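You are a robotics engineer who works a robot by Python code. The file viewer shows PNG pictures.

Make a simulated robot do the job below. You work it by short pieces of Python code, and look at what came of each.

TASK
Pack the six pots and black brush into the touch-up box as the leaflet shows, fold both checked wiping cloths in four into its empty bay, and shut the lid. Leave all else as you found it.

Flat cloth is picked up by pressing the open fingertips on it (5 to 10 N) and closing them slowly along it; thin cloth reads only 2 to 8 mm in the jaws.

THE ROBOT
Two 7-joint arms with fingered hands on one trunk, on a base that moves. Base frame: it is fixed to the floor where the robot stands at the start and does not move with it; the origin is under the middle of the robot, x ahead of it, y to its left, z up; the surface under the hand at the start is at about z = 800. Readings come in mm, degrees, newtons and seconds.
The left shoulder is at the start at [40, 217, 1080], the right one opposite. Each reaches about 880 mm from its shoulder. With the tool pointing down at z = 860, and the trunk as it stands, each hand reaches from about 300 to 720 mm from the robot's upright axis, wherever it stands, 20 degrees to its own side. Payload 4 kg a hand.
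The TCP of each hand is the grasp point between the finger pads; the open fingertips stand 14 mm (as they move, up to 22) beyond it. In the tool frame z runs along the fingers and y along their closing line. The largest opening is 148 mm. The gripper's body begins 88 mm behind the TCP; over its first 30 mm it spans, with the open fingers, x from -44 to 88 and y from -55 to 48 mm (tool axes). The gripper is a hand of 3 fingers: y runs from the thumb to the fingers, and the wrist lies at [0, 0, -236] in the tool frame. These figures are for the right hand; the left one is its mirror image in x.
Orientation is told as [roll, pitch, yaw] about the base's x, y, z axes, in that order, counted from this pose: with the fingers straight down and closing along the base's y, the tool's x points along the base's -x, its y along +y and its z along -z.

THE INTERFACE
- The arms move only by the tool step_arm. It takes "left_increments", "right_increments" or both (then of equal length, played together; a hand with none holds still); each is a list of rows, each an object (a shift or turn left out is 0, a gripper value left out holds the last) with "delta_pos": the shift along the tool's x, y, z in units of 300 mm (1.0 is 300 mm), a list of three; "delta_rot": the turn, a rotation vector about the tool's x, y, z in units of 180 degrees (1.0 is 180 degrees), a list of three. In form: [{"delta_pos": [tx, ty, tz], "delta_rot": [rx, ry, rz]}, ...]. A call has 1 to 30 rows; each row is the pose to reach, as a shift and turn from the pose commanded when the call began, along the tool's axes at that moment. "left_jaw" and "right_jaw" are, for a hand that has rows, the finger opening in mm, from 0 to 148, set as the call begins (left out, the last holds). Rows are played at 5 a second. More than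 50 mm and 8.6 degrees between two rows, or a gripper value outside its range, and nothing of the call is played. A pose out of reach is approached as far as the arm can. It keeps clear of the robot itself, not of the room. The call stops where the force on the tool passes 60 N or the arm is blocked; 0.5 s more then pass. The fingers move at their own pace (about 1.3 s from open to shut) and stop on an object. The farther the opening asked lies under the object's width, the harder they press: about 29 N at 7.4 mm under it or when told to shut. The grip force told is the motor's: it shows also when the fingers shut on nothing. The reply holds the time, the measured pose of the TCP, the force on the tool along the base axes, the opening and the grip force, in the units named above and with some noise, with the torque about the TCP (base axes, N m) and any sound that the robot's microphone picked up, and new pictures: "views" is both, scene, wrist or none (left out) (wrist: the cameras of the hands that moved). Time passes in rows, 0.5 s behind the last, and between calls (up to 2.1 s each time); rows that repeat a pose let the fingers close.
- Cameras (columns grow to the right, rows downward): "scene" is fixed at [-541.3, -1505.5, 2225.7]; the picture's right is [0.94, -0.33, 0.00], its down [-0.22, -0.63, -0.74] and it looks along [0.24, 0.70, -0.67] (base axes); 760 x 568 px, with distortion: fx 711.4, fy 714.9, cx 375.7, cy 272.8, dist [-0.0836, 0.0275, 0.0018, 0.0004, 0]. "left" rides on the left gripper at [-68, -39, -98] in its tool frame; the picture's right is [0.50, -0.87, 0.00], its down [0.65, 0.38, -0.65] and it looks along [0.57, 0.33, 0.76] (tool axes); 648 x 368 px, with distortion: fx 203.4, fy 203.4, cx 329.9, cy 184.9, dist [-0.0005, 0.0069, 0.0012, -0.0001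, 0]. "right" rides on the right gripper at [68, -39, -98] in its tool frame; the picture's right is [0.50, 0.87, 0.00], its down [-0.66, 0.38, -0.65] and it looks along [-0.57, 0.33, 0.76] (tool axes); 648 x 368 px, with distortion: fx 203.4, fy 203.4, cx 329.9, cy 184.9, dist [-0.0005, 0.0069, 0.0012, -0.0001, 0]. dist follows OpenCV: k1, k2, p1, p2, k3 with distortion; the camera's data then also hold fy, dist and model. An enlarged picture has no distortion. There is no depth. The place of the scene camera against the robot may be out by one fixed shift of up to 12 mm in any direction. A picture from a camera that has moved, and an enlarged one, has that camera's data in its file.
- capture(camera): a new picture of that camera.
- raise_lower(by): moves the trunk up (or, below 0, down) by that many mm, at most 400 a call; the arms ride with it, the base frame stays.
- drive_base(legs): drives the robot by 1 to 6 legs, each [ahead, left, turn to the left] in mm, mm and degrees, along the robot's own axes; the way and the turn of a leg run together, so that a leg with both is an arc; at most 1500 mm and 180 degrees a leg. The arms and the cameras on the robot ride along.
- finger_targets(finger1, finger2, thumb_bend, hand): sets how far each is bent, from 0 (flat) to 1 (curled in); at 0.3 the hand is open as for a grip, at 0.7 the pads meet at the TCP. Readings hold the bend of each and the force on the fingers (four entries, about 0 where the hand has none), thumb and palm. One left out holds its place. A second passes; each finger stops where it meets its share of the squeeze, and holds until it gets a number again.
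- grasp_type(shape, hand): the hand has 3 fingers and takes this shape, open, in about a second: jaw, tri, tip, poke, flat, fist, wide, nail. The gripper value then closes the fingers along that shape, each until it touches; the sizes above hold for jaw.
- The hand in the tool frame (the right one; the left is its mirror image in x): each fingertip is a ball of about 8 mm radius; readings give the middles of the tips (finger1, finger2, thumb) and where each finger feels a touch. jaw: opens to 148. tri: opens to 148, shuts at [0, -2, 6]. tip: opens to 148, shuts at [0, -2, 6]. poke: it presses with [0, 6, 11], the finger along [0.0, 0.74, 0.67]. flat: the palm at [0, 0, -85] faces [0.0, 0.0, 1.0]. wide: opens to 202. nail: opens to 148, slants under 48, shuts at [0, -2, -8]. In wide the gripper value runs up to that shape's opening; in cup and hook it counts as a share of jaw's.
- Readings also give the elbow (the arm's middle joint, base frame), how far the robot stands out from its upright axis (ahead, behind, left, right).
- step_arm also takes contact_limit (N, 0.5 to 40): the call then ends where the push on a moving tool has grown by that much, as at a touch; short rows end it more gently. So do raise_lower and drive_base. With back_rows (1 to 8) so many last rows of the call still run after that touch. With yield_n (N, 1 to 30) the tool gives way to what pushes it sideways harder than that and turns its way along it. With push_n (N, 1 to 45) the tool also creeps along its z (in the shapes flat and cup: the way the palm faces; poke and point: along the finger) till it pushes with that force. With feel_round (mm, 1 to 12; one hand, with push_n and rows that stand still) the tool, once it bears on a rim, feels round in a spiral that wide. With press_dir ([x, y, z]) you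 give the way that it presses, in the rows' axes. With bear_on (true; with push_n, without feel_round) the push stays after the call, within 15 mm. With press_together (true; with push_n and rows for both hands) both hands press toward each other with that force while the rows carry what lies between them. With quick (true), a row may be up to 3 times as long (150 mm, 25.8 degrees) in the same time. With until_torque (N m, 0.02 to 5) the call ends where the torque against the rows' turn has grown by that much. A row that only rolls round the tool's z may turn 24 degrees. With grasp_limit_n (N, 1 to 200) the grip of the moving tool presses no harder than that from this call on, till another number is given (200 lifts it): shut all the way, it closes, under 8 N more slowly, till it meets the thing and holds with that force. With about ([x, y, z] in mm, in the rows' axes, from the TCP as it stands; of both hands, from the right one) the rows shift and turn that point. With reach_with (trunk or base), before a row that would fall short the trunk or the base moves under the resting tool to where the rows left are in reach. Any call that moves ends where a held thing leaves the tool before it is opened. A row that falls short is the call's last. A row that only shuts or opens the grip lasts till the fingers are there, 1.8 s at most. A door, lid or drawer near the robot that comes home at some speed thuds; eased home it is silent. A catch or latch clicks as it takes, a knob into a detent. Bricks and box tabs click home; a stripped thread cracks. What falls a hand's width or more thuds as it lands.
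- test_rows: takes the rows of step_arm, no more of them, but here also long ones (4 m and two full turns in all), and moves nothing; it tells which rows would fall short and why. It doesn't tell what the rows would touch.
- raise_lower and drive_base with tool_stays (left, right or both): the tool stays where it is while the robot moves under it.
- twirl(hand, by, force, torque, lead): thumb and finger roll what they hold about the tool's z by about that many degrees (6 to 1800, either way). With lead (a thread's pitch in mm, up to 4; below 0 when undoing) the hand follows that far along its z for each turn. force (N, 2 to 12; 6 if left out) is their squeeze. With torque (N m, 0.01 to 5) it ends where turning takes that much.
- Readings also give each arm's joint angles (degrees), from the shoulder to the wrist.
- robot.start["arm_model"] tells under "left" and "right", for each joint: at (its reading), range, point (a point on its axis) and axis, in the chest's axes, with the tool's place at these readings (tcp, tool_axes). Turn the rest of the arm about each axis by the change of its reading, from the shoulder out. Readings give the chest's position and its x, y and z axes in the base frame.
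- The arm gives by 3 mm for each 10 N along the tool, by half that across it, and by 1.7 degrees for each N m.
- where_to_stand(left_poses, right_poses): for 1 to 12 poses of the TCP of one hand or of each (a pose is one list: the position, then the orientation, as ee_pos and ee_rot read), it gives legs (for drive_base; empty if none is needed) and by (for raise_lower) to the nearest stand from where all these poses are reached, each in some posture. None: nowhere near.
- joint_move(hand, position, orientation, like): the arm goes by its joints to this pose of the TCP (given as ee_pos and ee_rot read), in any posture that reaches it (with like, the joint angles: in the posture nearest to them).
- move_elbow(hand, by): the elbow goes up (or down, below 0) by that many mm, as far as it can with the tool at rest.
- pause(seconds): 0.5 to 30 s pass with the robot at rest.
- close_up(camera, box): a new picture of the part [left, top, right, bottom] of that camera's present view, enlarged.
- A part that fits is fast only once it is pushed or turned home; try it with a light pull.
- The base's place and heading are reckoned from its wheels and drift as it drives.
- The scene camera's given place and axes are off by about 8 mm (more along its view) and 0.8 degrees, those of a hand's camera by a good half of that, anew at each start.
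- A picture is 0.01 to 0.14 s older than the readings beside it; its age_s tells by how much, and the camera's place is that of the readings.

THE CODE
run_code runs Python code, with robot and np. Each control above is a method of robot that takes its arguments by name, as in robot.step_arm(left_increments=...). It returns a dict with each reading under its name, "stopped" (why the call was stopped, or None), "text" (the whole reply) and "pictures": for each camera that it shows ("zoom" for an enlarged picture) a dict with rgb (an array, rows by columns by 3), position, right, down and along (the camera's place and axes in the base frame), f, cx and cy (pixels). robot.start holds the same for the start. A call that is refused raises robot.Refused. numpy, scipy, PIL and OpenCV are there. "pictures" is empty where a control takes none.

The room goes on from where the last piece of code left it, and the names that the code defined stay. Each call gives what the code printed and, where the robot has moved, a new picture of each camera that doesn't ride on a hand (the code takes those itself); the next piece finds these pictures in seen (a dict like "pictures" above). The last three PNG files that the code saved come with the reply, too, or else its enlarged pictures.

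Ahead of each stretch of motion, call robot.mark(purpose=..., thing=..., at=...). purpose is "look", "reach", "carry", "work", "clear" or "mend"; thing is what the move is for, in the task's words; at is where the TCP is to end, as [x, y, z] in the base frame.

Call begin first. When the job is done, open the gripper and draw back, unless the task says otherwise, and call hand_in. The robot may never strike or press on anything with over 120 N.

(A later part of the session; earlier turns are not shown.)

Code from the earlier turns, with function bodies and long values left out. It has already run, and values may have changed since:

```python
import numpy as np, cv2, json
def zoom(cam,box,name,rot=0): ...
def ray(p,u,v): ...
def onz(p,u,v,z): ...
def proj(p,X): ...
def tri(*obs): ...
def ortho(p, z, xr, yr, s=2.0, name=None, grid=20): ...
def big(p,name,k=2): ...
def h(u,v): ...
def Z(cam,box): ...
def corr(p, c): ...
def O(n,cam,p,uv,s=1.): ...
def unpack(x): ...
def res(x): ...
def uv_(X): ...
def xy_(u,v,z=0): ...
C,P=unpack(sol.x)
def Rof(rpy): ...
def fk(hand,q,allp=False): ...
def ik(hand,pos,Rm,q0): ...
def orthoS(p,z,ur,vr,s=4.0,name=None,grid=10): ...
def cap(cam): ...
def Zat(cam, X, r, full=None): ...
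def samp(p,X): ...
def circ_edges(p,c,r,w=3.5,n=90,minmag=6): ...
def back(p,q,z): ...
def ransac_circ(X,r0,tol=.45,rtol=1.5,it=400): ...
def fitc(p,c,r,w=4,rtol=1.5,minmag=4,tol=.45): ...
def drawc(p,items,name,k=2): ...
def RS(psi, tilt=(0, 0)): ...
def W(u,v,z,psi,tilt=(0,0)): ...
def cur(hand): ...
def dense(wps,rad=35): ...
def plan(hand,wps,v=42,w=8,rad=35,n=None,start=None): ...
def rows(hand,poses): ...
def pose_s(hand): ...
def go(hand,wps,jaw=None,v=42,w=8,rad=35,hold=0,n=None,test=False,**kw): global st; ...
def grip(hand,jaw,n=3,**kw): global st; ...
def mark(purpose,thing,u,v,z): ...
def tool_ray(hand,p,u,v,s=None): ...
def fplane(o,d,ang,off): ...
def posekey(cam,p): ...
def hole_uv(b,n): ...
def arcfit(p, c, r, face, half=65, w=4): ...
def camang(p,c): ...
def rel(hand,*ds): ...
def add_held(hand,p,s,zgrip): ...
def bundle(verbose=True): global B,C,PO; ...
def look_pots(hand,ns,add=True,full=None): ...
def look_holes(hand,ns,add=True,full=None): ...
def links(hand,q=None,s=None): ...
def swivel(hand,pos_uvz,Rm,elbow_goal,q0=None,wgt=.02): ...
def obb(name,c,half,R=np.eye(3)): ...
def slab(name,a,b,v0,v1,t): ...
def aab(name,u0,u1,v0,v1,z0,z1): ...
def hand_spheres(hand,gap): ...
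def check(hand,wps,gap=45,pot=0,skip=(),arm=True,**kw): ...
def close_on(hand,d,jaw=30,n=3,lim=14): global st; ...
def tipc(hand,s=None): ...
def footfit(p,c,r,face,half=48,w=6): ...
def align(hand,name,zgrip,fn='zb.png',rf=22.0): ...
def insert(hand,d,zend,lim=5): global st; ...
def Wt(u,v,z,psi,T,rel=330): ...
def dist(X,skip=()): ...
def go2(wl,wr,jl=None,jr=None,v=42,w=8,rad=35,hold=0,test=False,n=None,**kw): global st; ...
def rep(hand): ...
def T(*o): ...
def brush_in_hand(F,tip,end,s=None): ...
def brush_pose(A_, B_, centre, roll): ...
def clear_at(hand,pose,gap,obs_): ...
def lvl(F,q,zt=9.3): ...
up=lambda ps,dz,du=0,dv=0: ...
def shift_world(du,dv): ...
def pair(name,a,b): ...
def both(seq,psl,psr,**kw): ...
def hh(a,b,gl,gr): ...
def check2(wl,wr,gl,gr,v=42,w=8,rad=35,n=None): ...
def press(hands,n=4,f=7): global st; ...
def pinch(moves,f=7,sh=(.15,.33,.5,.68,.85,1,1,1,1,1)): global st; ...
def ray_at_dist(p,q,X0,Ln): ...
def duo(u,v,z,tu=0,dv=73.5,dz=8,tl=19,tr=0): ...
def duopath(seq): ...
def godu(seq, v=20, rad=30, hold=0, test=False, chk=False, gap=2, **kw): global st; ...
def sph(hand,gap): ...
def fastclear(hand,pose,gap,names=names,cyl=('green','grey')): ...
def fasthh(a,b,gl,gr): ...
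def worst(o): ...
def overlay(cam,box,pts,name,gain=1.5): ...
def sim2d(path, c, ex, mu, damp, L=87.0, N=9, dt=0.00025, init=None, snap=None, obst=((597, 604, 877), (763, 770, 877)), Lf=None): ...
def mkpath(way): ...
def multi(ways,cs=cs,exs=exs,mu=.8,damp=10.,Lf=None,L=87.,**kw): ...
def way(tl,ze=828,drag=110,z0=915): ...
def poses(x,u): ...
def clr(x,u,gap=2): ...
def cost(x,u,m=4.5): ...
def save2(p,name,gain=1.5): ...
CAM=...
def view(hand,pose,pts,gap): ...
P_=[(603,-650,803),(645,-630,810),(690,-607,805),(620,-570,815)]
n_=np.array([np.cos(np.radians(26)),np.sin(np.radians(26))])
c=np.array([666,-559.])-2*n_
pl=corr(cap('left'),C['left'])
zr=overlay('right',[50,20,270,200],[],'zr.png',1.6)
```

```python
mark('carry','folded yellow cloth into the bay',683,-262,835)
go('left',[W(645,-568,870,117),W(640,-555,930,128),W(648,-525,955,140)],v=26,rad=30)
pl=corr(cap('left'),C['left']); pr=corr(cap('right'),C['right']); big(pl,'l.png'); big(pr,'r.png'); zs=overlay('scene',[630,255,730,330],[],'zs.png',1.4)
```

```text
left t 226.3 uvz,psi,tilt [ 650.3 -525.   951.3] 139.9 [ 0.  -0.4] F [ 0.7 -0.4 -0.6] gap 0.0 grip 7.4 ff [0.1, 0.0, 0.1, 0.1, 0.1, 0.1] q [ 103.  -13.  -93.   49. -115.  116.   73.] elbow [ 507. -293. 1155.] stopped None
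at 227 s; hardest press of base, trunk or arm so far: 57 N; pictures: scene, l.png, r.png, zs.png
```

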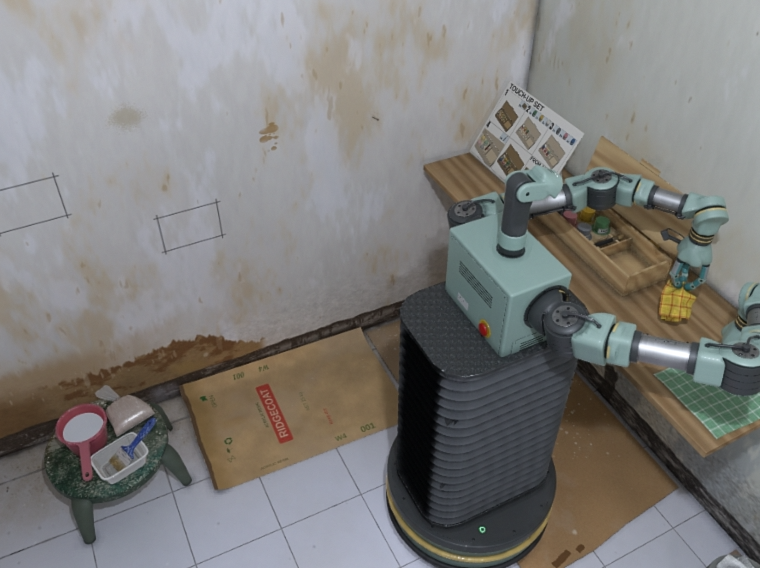

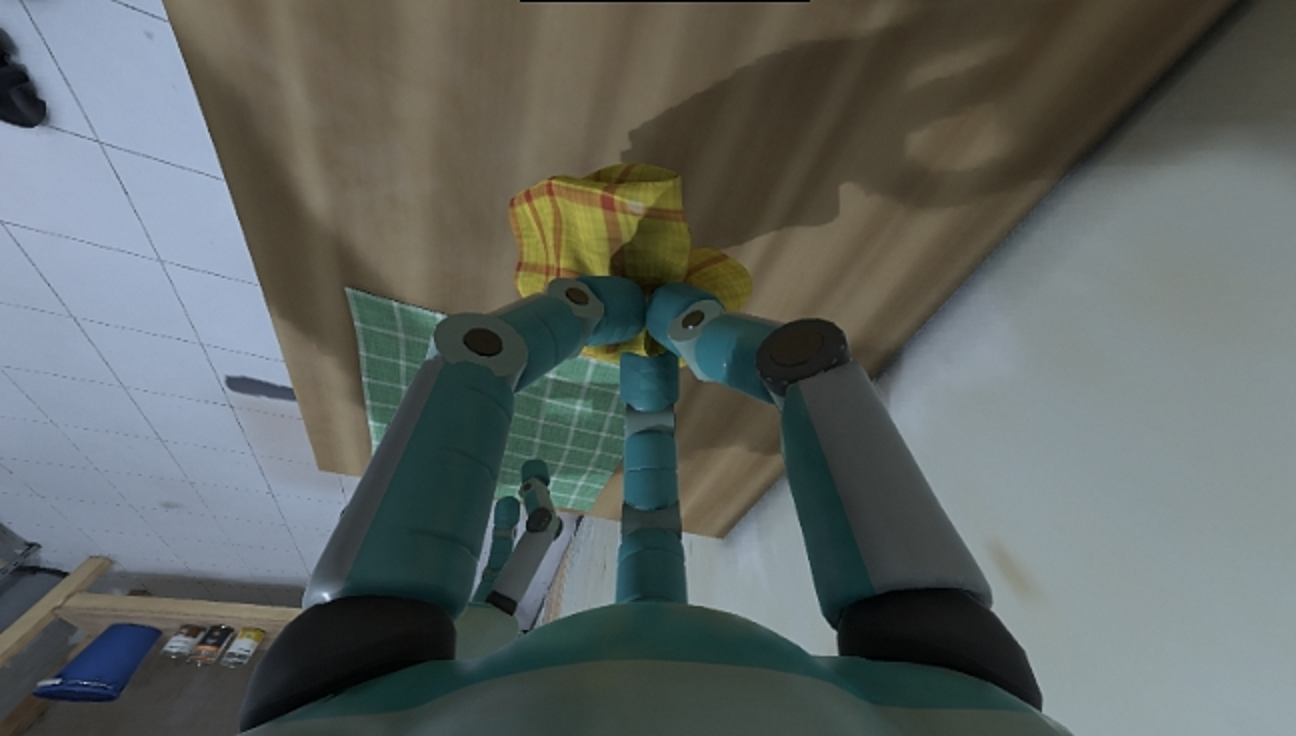

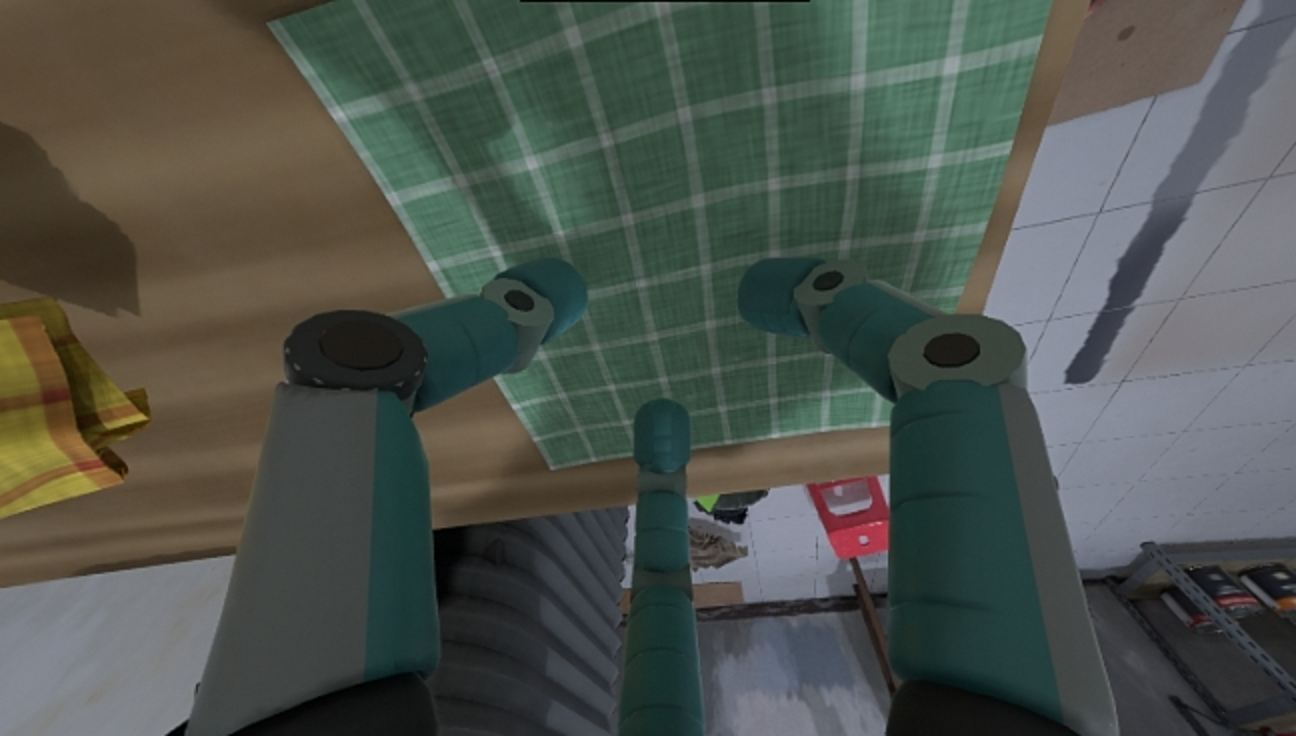

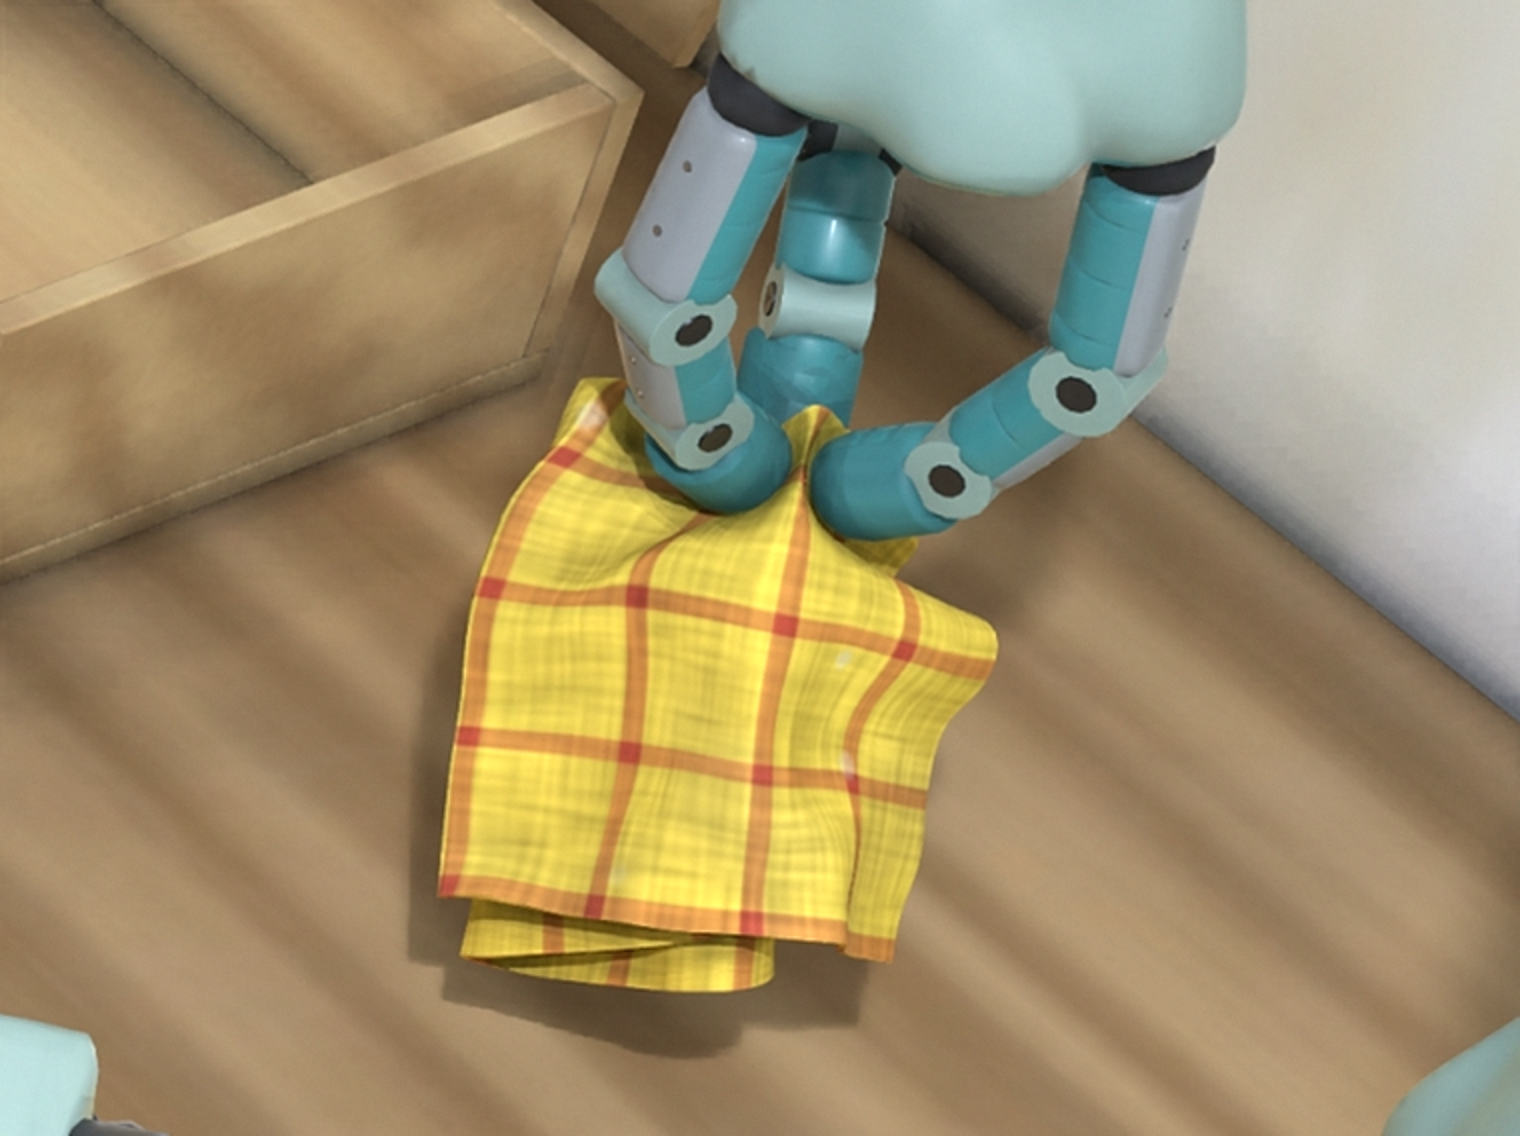

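```python
for w in [(683,-266,836,180,(0,-12)),(683,-264,838,180,(0,-15)),(683,-264,832,180,(0,-20)),(683,-305,858,180,(0,0)),(683,-335,885,180,(0,5))]:
    print(w,worst(fastclear('left',W(*w),1)),worst(fastclear('left',W(*w),30)))
wl=[W(680,-450,952,172),W(683,-385,938,180,(0,5)),W(683,-338,890,180,(0,5)),W(683,-305,856,180,(0,-3)),W(683,-266,836,180,(0,-15))]
check('left',wl,gap=1,v=22); go('left',wl,v=22,test=True)
for n,q,z in [('L1 t',(441,895),855),('L4 t',(462,956),838)]: print(n,uv_(onz(zs,*h(*q),z)).round(1))
print(T((zs,(441,895)),(pl,(512,205)))); print('L4 corner',T((pl,(690,250)),(pr,(50,298))))
```

```text
(683, -266, 836, 180, (0, -12)) ('divider', 12.1) ('divider', 2.1)
(683, -264, 838, 180, (0, -15)) ('divider', 12.3) ('divider', 3.2)
(683, -264, 832, 180, (0, -20)) ('divider', 13.0) ('divider', 2.7)
(683, -305, 858, 180, (0, 0)) ('front', 35.7) ('front', 27.5)
(683, -335, 885, 180, (0, 5)) ('rightw', 25.3) ('rightw', 20.7)
16 rows; [(('finger', 'divider'), (np.float64(13.8), array([ 683., -266.,  836.]))), (('finger', 'shelf'), (np.float64(20.7), array([ 683., -266.,  836.]))), (('finger', 'rightw'), (np.float64(22.2), array([ 683., -351.,  903.]))), (('finger', 'front'), (np.float64(29.5), array([ 683., -272.,  839.])))]
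 q min [  96.  -11. -103.   55. -127.   96.   82.    0.] 
 q max [ 109.   19. -103.   81.  -99.  114.  120.    0.] 
 q end [  96.   18. -103.   80. -127.  114.  114.    0.] elbow [ 524. -102. 1108.]
16 every row is in reach
left fingertips at the last pose, as now bent (base frame): [[703.0, -181.0, 826.0], [722.0, -181.0, 826.0], [710.0, -169.0, 828.0]]
L1 t [ 583.6 -527.5  855. ]
L4 t [ 591.8 -530.7  838. ]
(array([ 581.7, -532.8,  859.9]), [3.4, 3.4])
L4 corner (array([ 661.5, -540.8,  833.4]), [14.1, 14.1])
at 227 s; hardest press of base, trunk or arm so far: 57 N; pictures: scene
```

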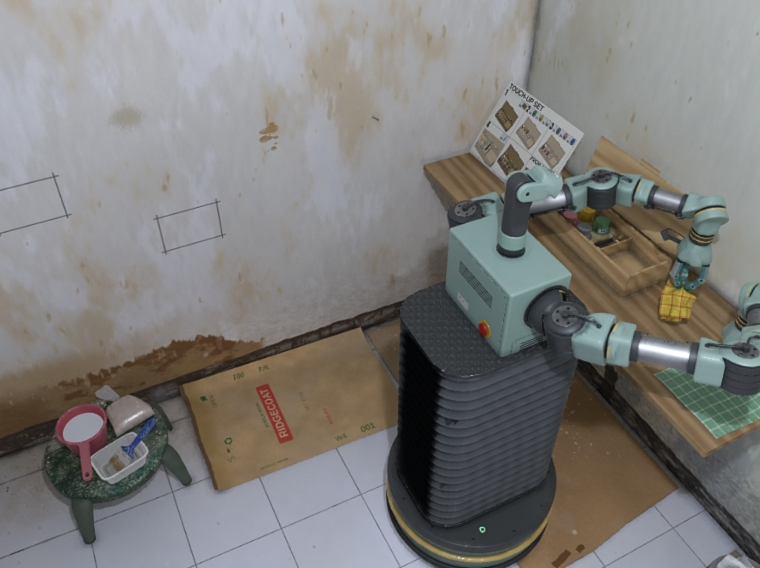

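```python
wl=[W(676,-455,950,172),W(679,-385,936,180,(0,5)),W(679,-338,890,180,(0,5)),W(679,-312,862,180,(0,-1))]
go('left',wl,v=22,w=7)
pl=corr(cap('left'),C['left']); big(pl,'l.png'); zs=overlay('scene',[590,225,690,300],[],'zs.png',1.4)
```

```text
left t 230.4 uvz,psi,tilt [ 679.8 -309.8  859.8] 179.8 [ 0.3 -0.8] F [ 0.4  0.7 -0.2] gap 0.0 grip 7.6 ff [0.1, 0.0, 0.1, 0.0, 0.0, 0.0] q [  91.   19.  -90.   78. -126.  112.  112.] elbow [ 522.  -91. 1082.] stopped None
at 231 s; hardest press of base, trunk or arm so far: 57 N; pictures: scene, l.png, zs.png
```

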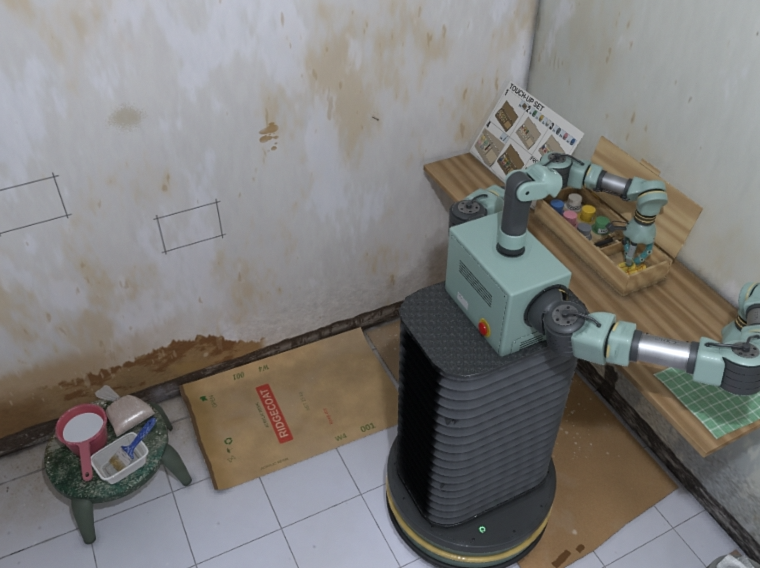

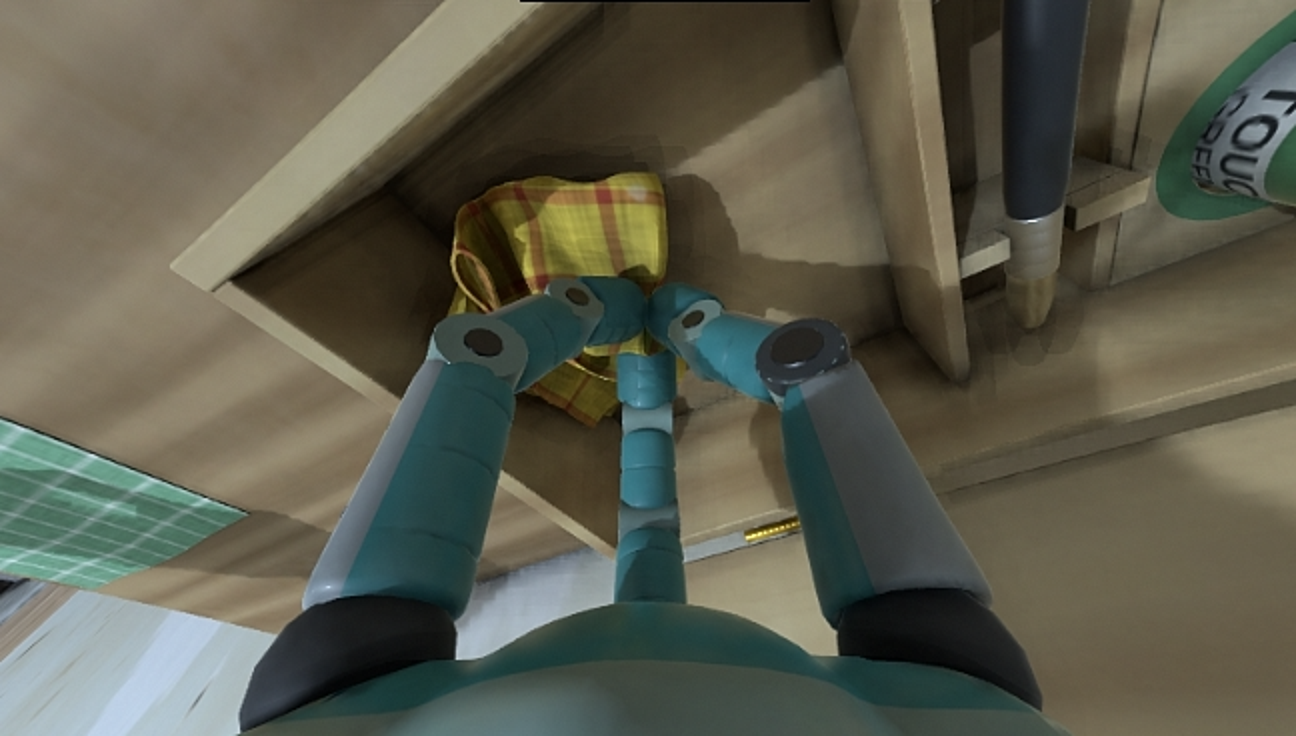

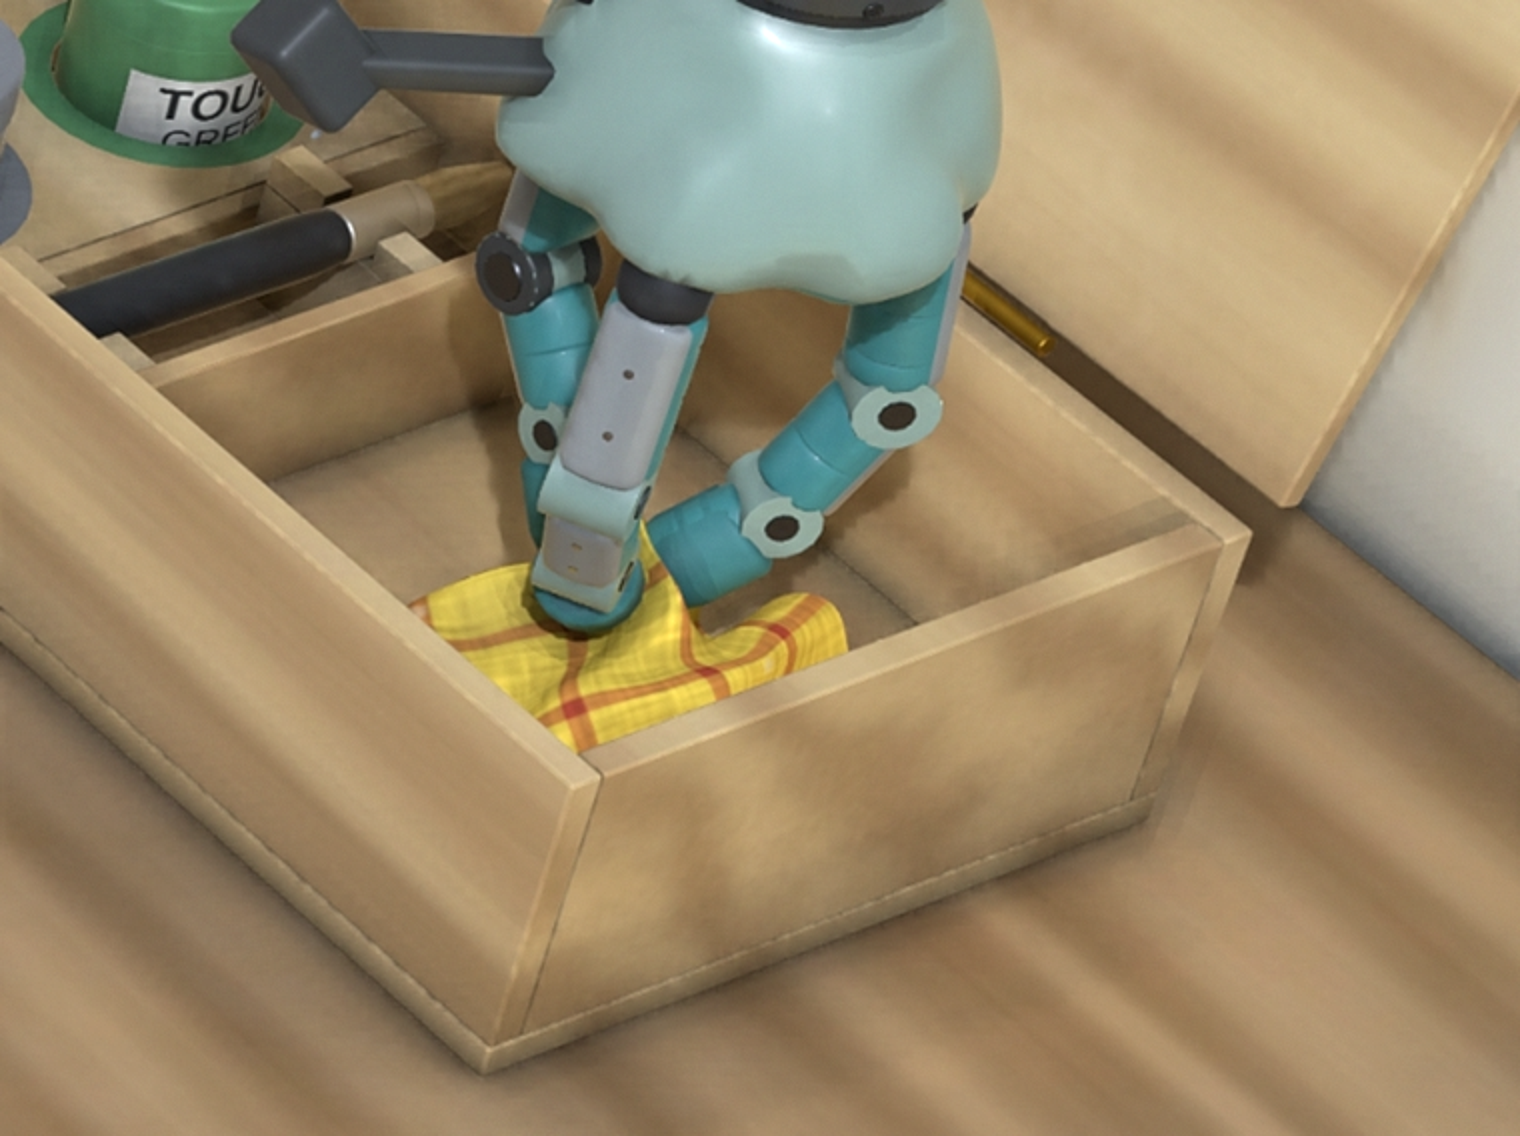

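```python
go('left',[W(680,-288,842,180,(0,-9)),W(680,-264,834,180,(0,-16))],v=12,rad=15)
pl=corr(cap('left'),C['left']); big(pl,'l.png'); zs=overlay('scene',[590,225,690,300],[],'zs.png',1.4); zl=overlay('left',[180,60,400,240],[],'zl.png',1.7)
```

```text
left t 232.4 uvz,psi,tilt [ 678.7 -267.   835.4] -179.9 [ -0.2 -15.8] F [0.4 0.  0.2] gap 0.0 grip 7.4 ff [0.1, 0.1, 0.1, 0.0, 0.0, 0.1] q [  94.   16. -101.   77. -131.  117.  111.] elbow [ 527. -104. 1095.] stopped None
at 232 s; hardest press of base, trunk or arm so far: 57 N; pictures: scene, l.png, zs.png, zl.png
```

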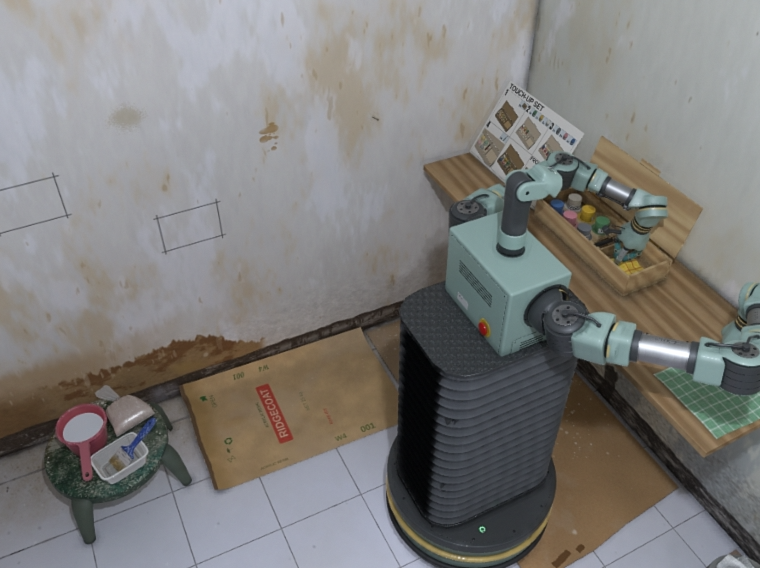

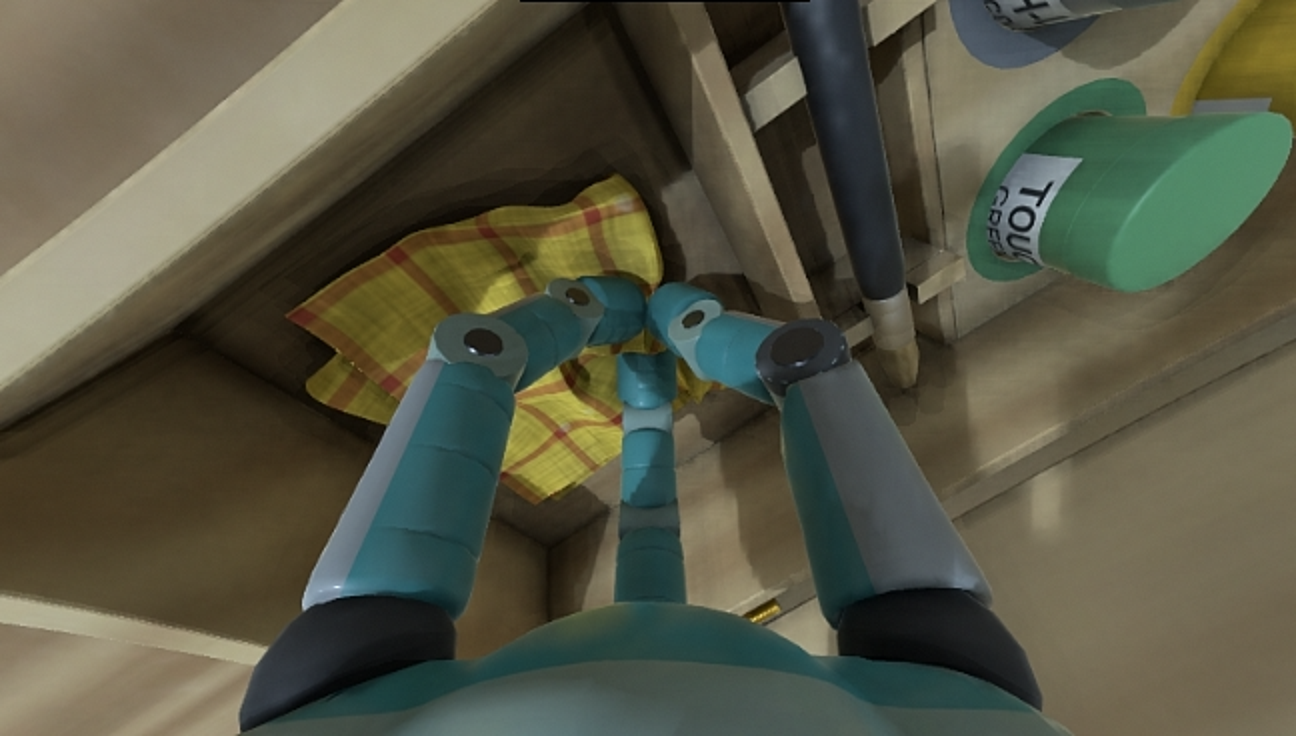

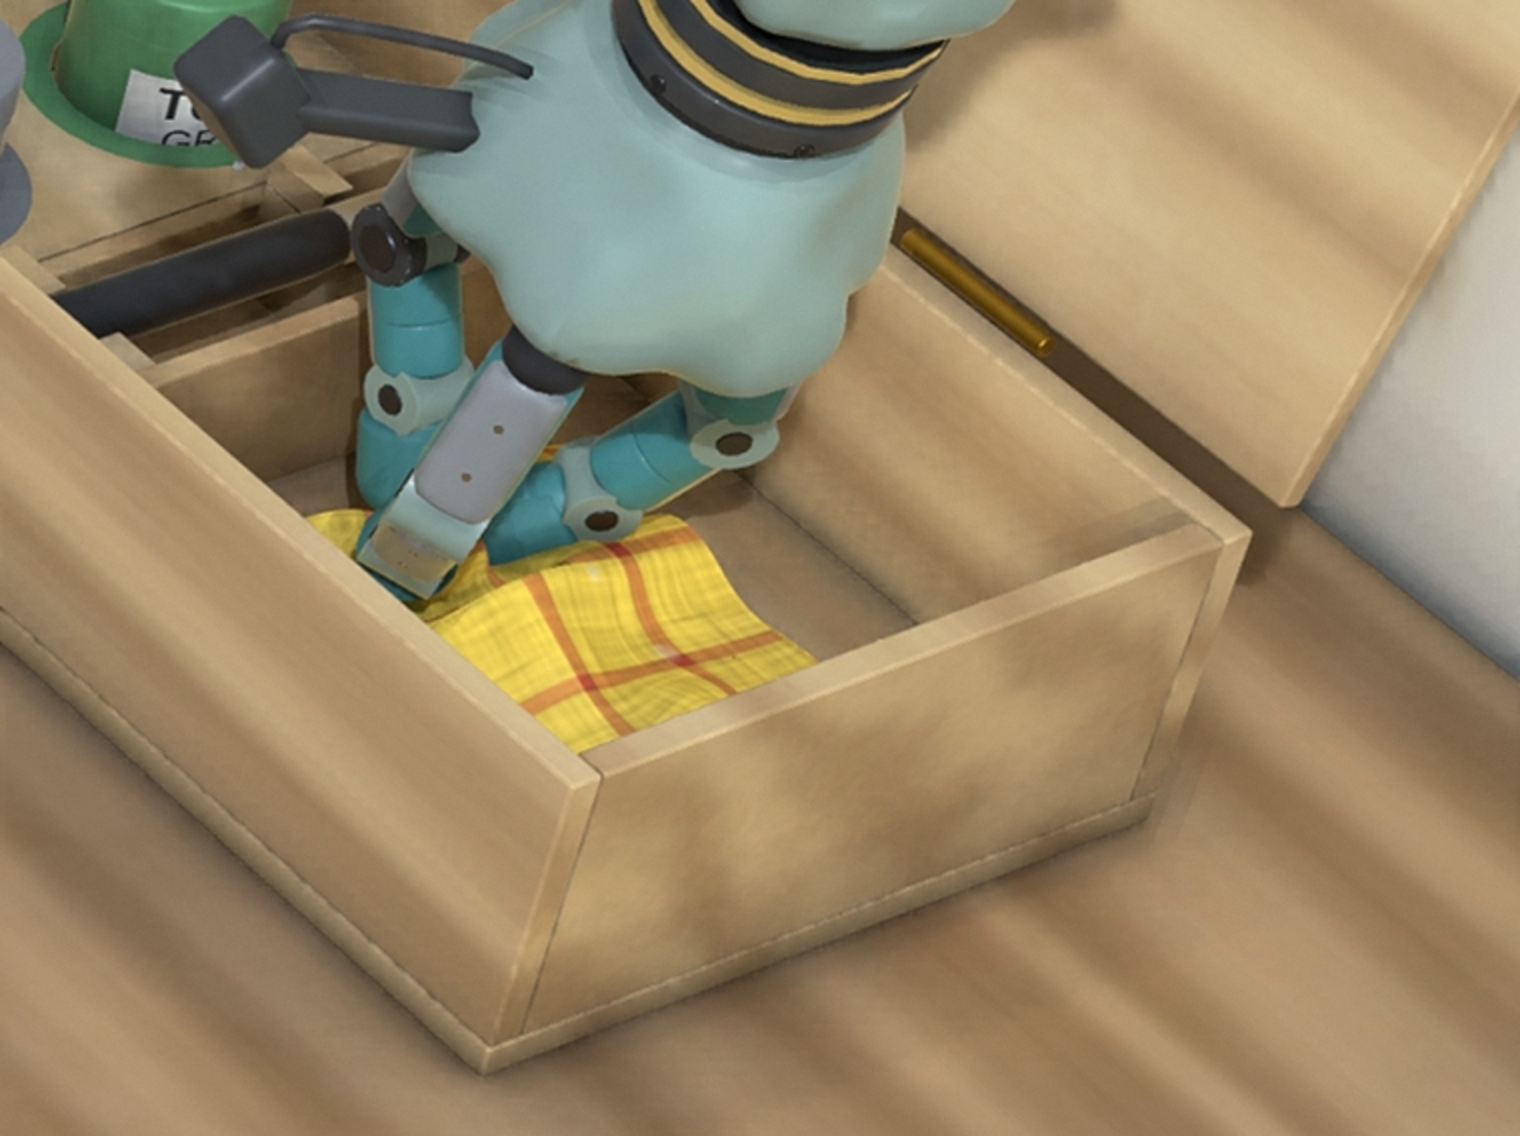

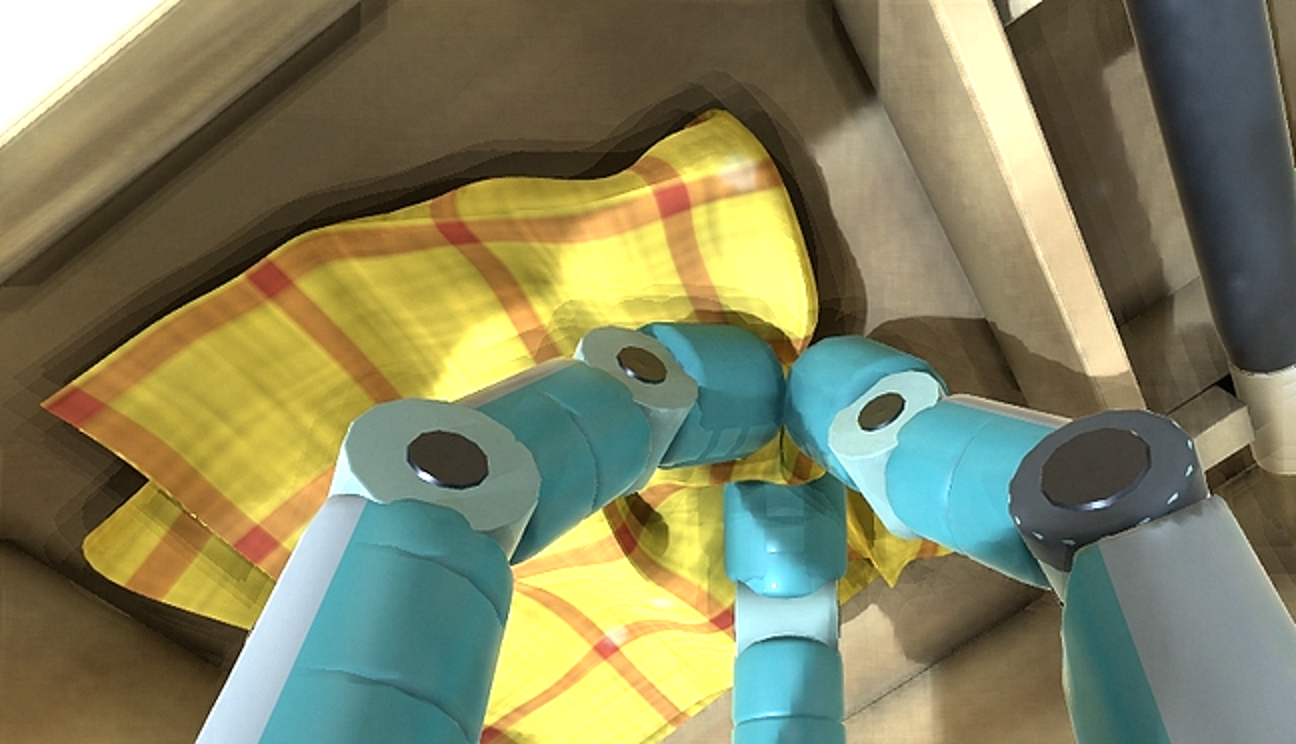

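```python
zl=overlay('left',[240,170,370,265],[],'zl.png',1.8)
for n,q,z in [('top tube',(287,317),818),('low tube',(305,388),811),('low hem',(385,425),808),('L1 corner',(537,503),811),('closed corner',(615,175),815),('crease open',(700,400),812)]: print(n,uv_(onz(pl,*h(*q),z)).round(1))
zs=overlay('scene',[612,252,648,279],[],'zs.png',1.4)
```

```text
top tube [ 615.4 -344.3  818. ]
low tube [ 633.7 -366.8  811. ]
low hem [ 659.8 -364.9  808. ]
L1 corner [ 728.6 -353.7  811. ]
closed corner [ 635.9 -247.5  815. ]
crease open [ 728.5 -266.3  812. ]
at 232 s; hardest press of base, trunk or arm so far: 57 N; pictures: zl.png, zs.png
```

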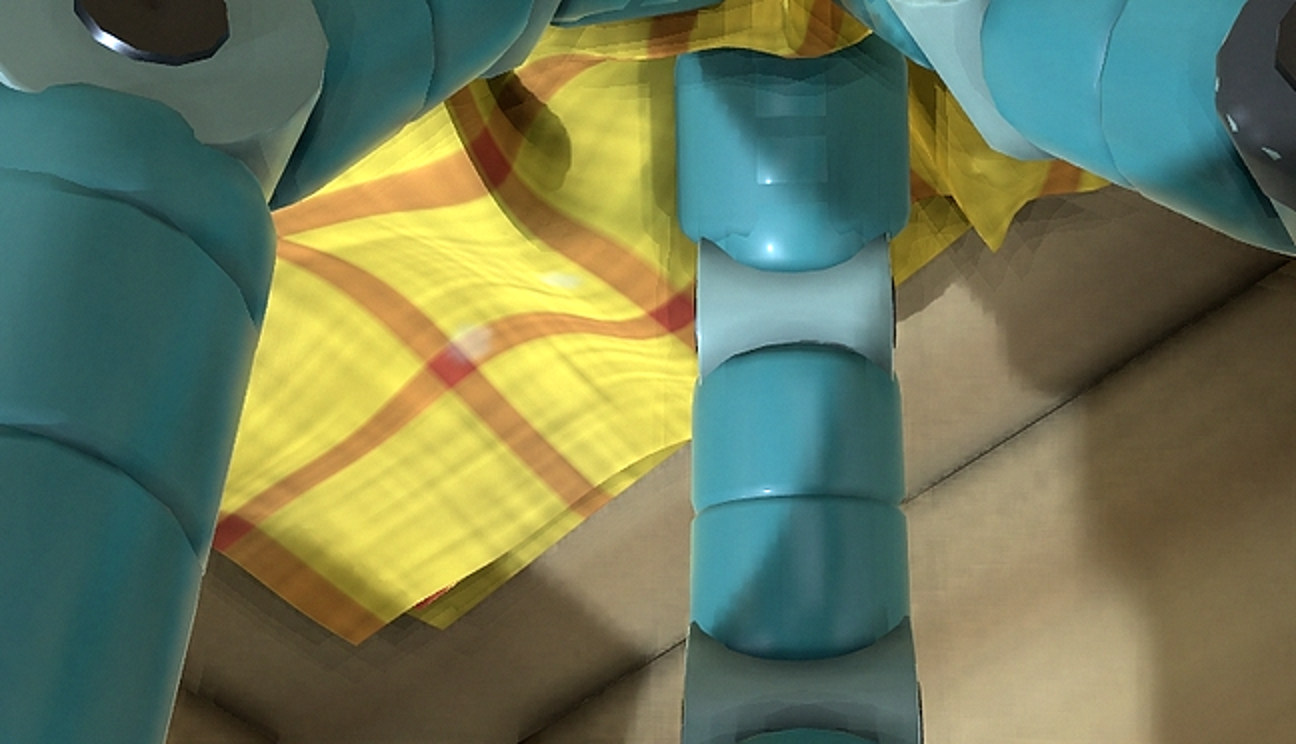

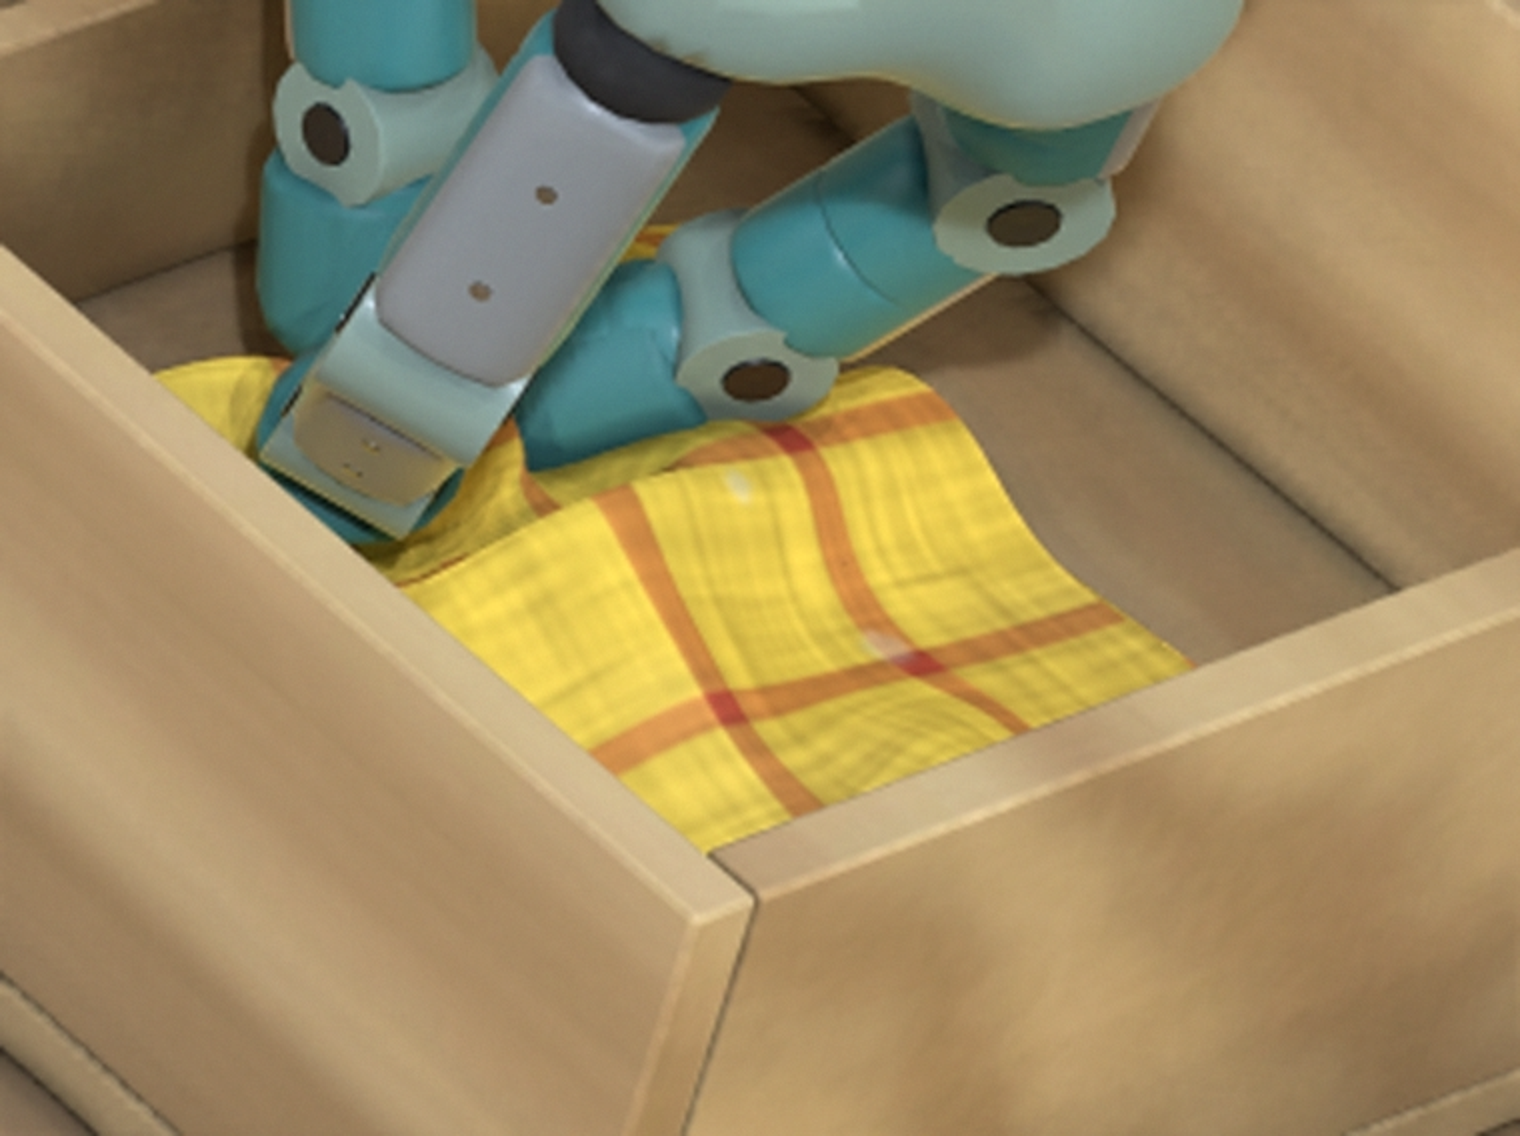

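```python
mark('clear','folded yellow cloth',640,-330,935)
go('left',[W(679,-268,833,180,(0,-16))],jaw=27,n=1,hold=2)
go('left',[W(679,-276,868,180,(0,-12)),W(668,-310,915,165,(0,-3)),W(640,-345,935,150)],v=26,rad=25)
pl=corr(cap('left'),C['left']); big(pl,'l.png'); orthoS(pl,812,(595,770),(-390,-215),s=5,name='oL.png'); zs=overlay('scene',[595,240,665,292],[],'zs.png',1.4)
```

```text
left t 233.4 uvz,psi,tilt [ 678.9 -266.4  831.6] -179.9 [ -0.1 -15.8] F [0.1 1.1 1.2] gap 28.1 grip 0.0 ff [0.0, 0.0, 0.0, 0.0, 0.0, 0.0] q [  93.   16. -101.   77. -131.  117.  111.] elbow [ 526. -106. 1092.] stopped None
left t 235.5 uvz,psi,tilt [ 641.  -345.8  935.4] 149.9 [ 0.1 -0.1] F [-0.8 -0.1  0.1] gap 27.4 grip 0.1 ff [0.1, 0.0, 0.0, 0.0, 0.0, 0.0] q [ 100.   18.  -91.   85. -118.  115.   89.] elbow [ 519.  -99. 1145.] stopped None
at 235 s; hardest press of base, trunk or arm so far: 57 N; pictures: scene, l.png, oL.png, zs.png
```

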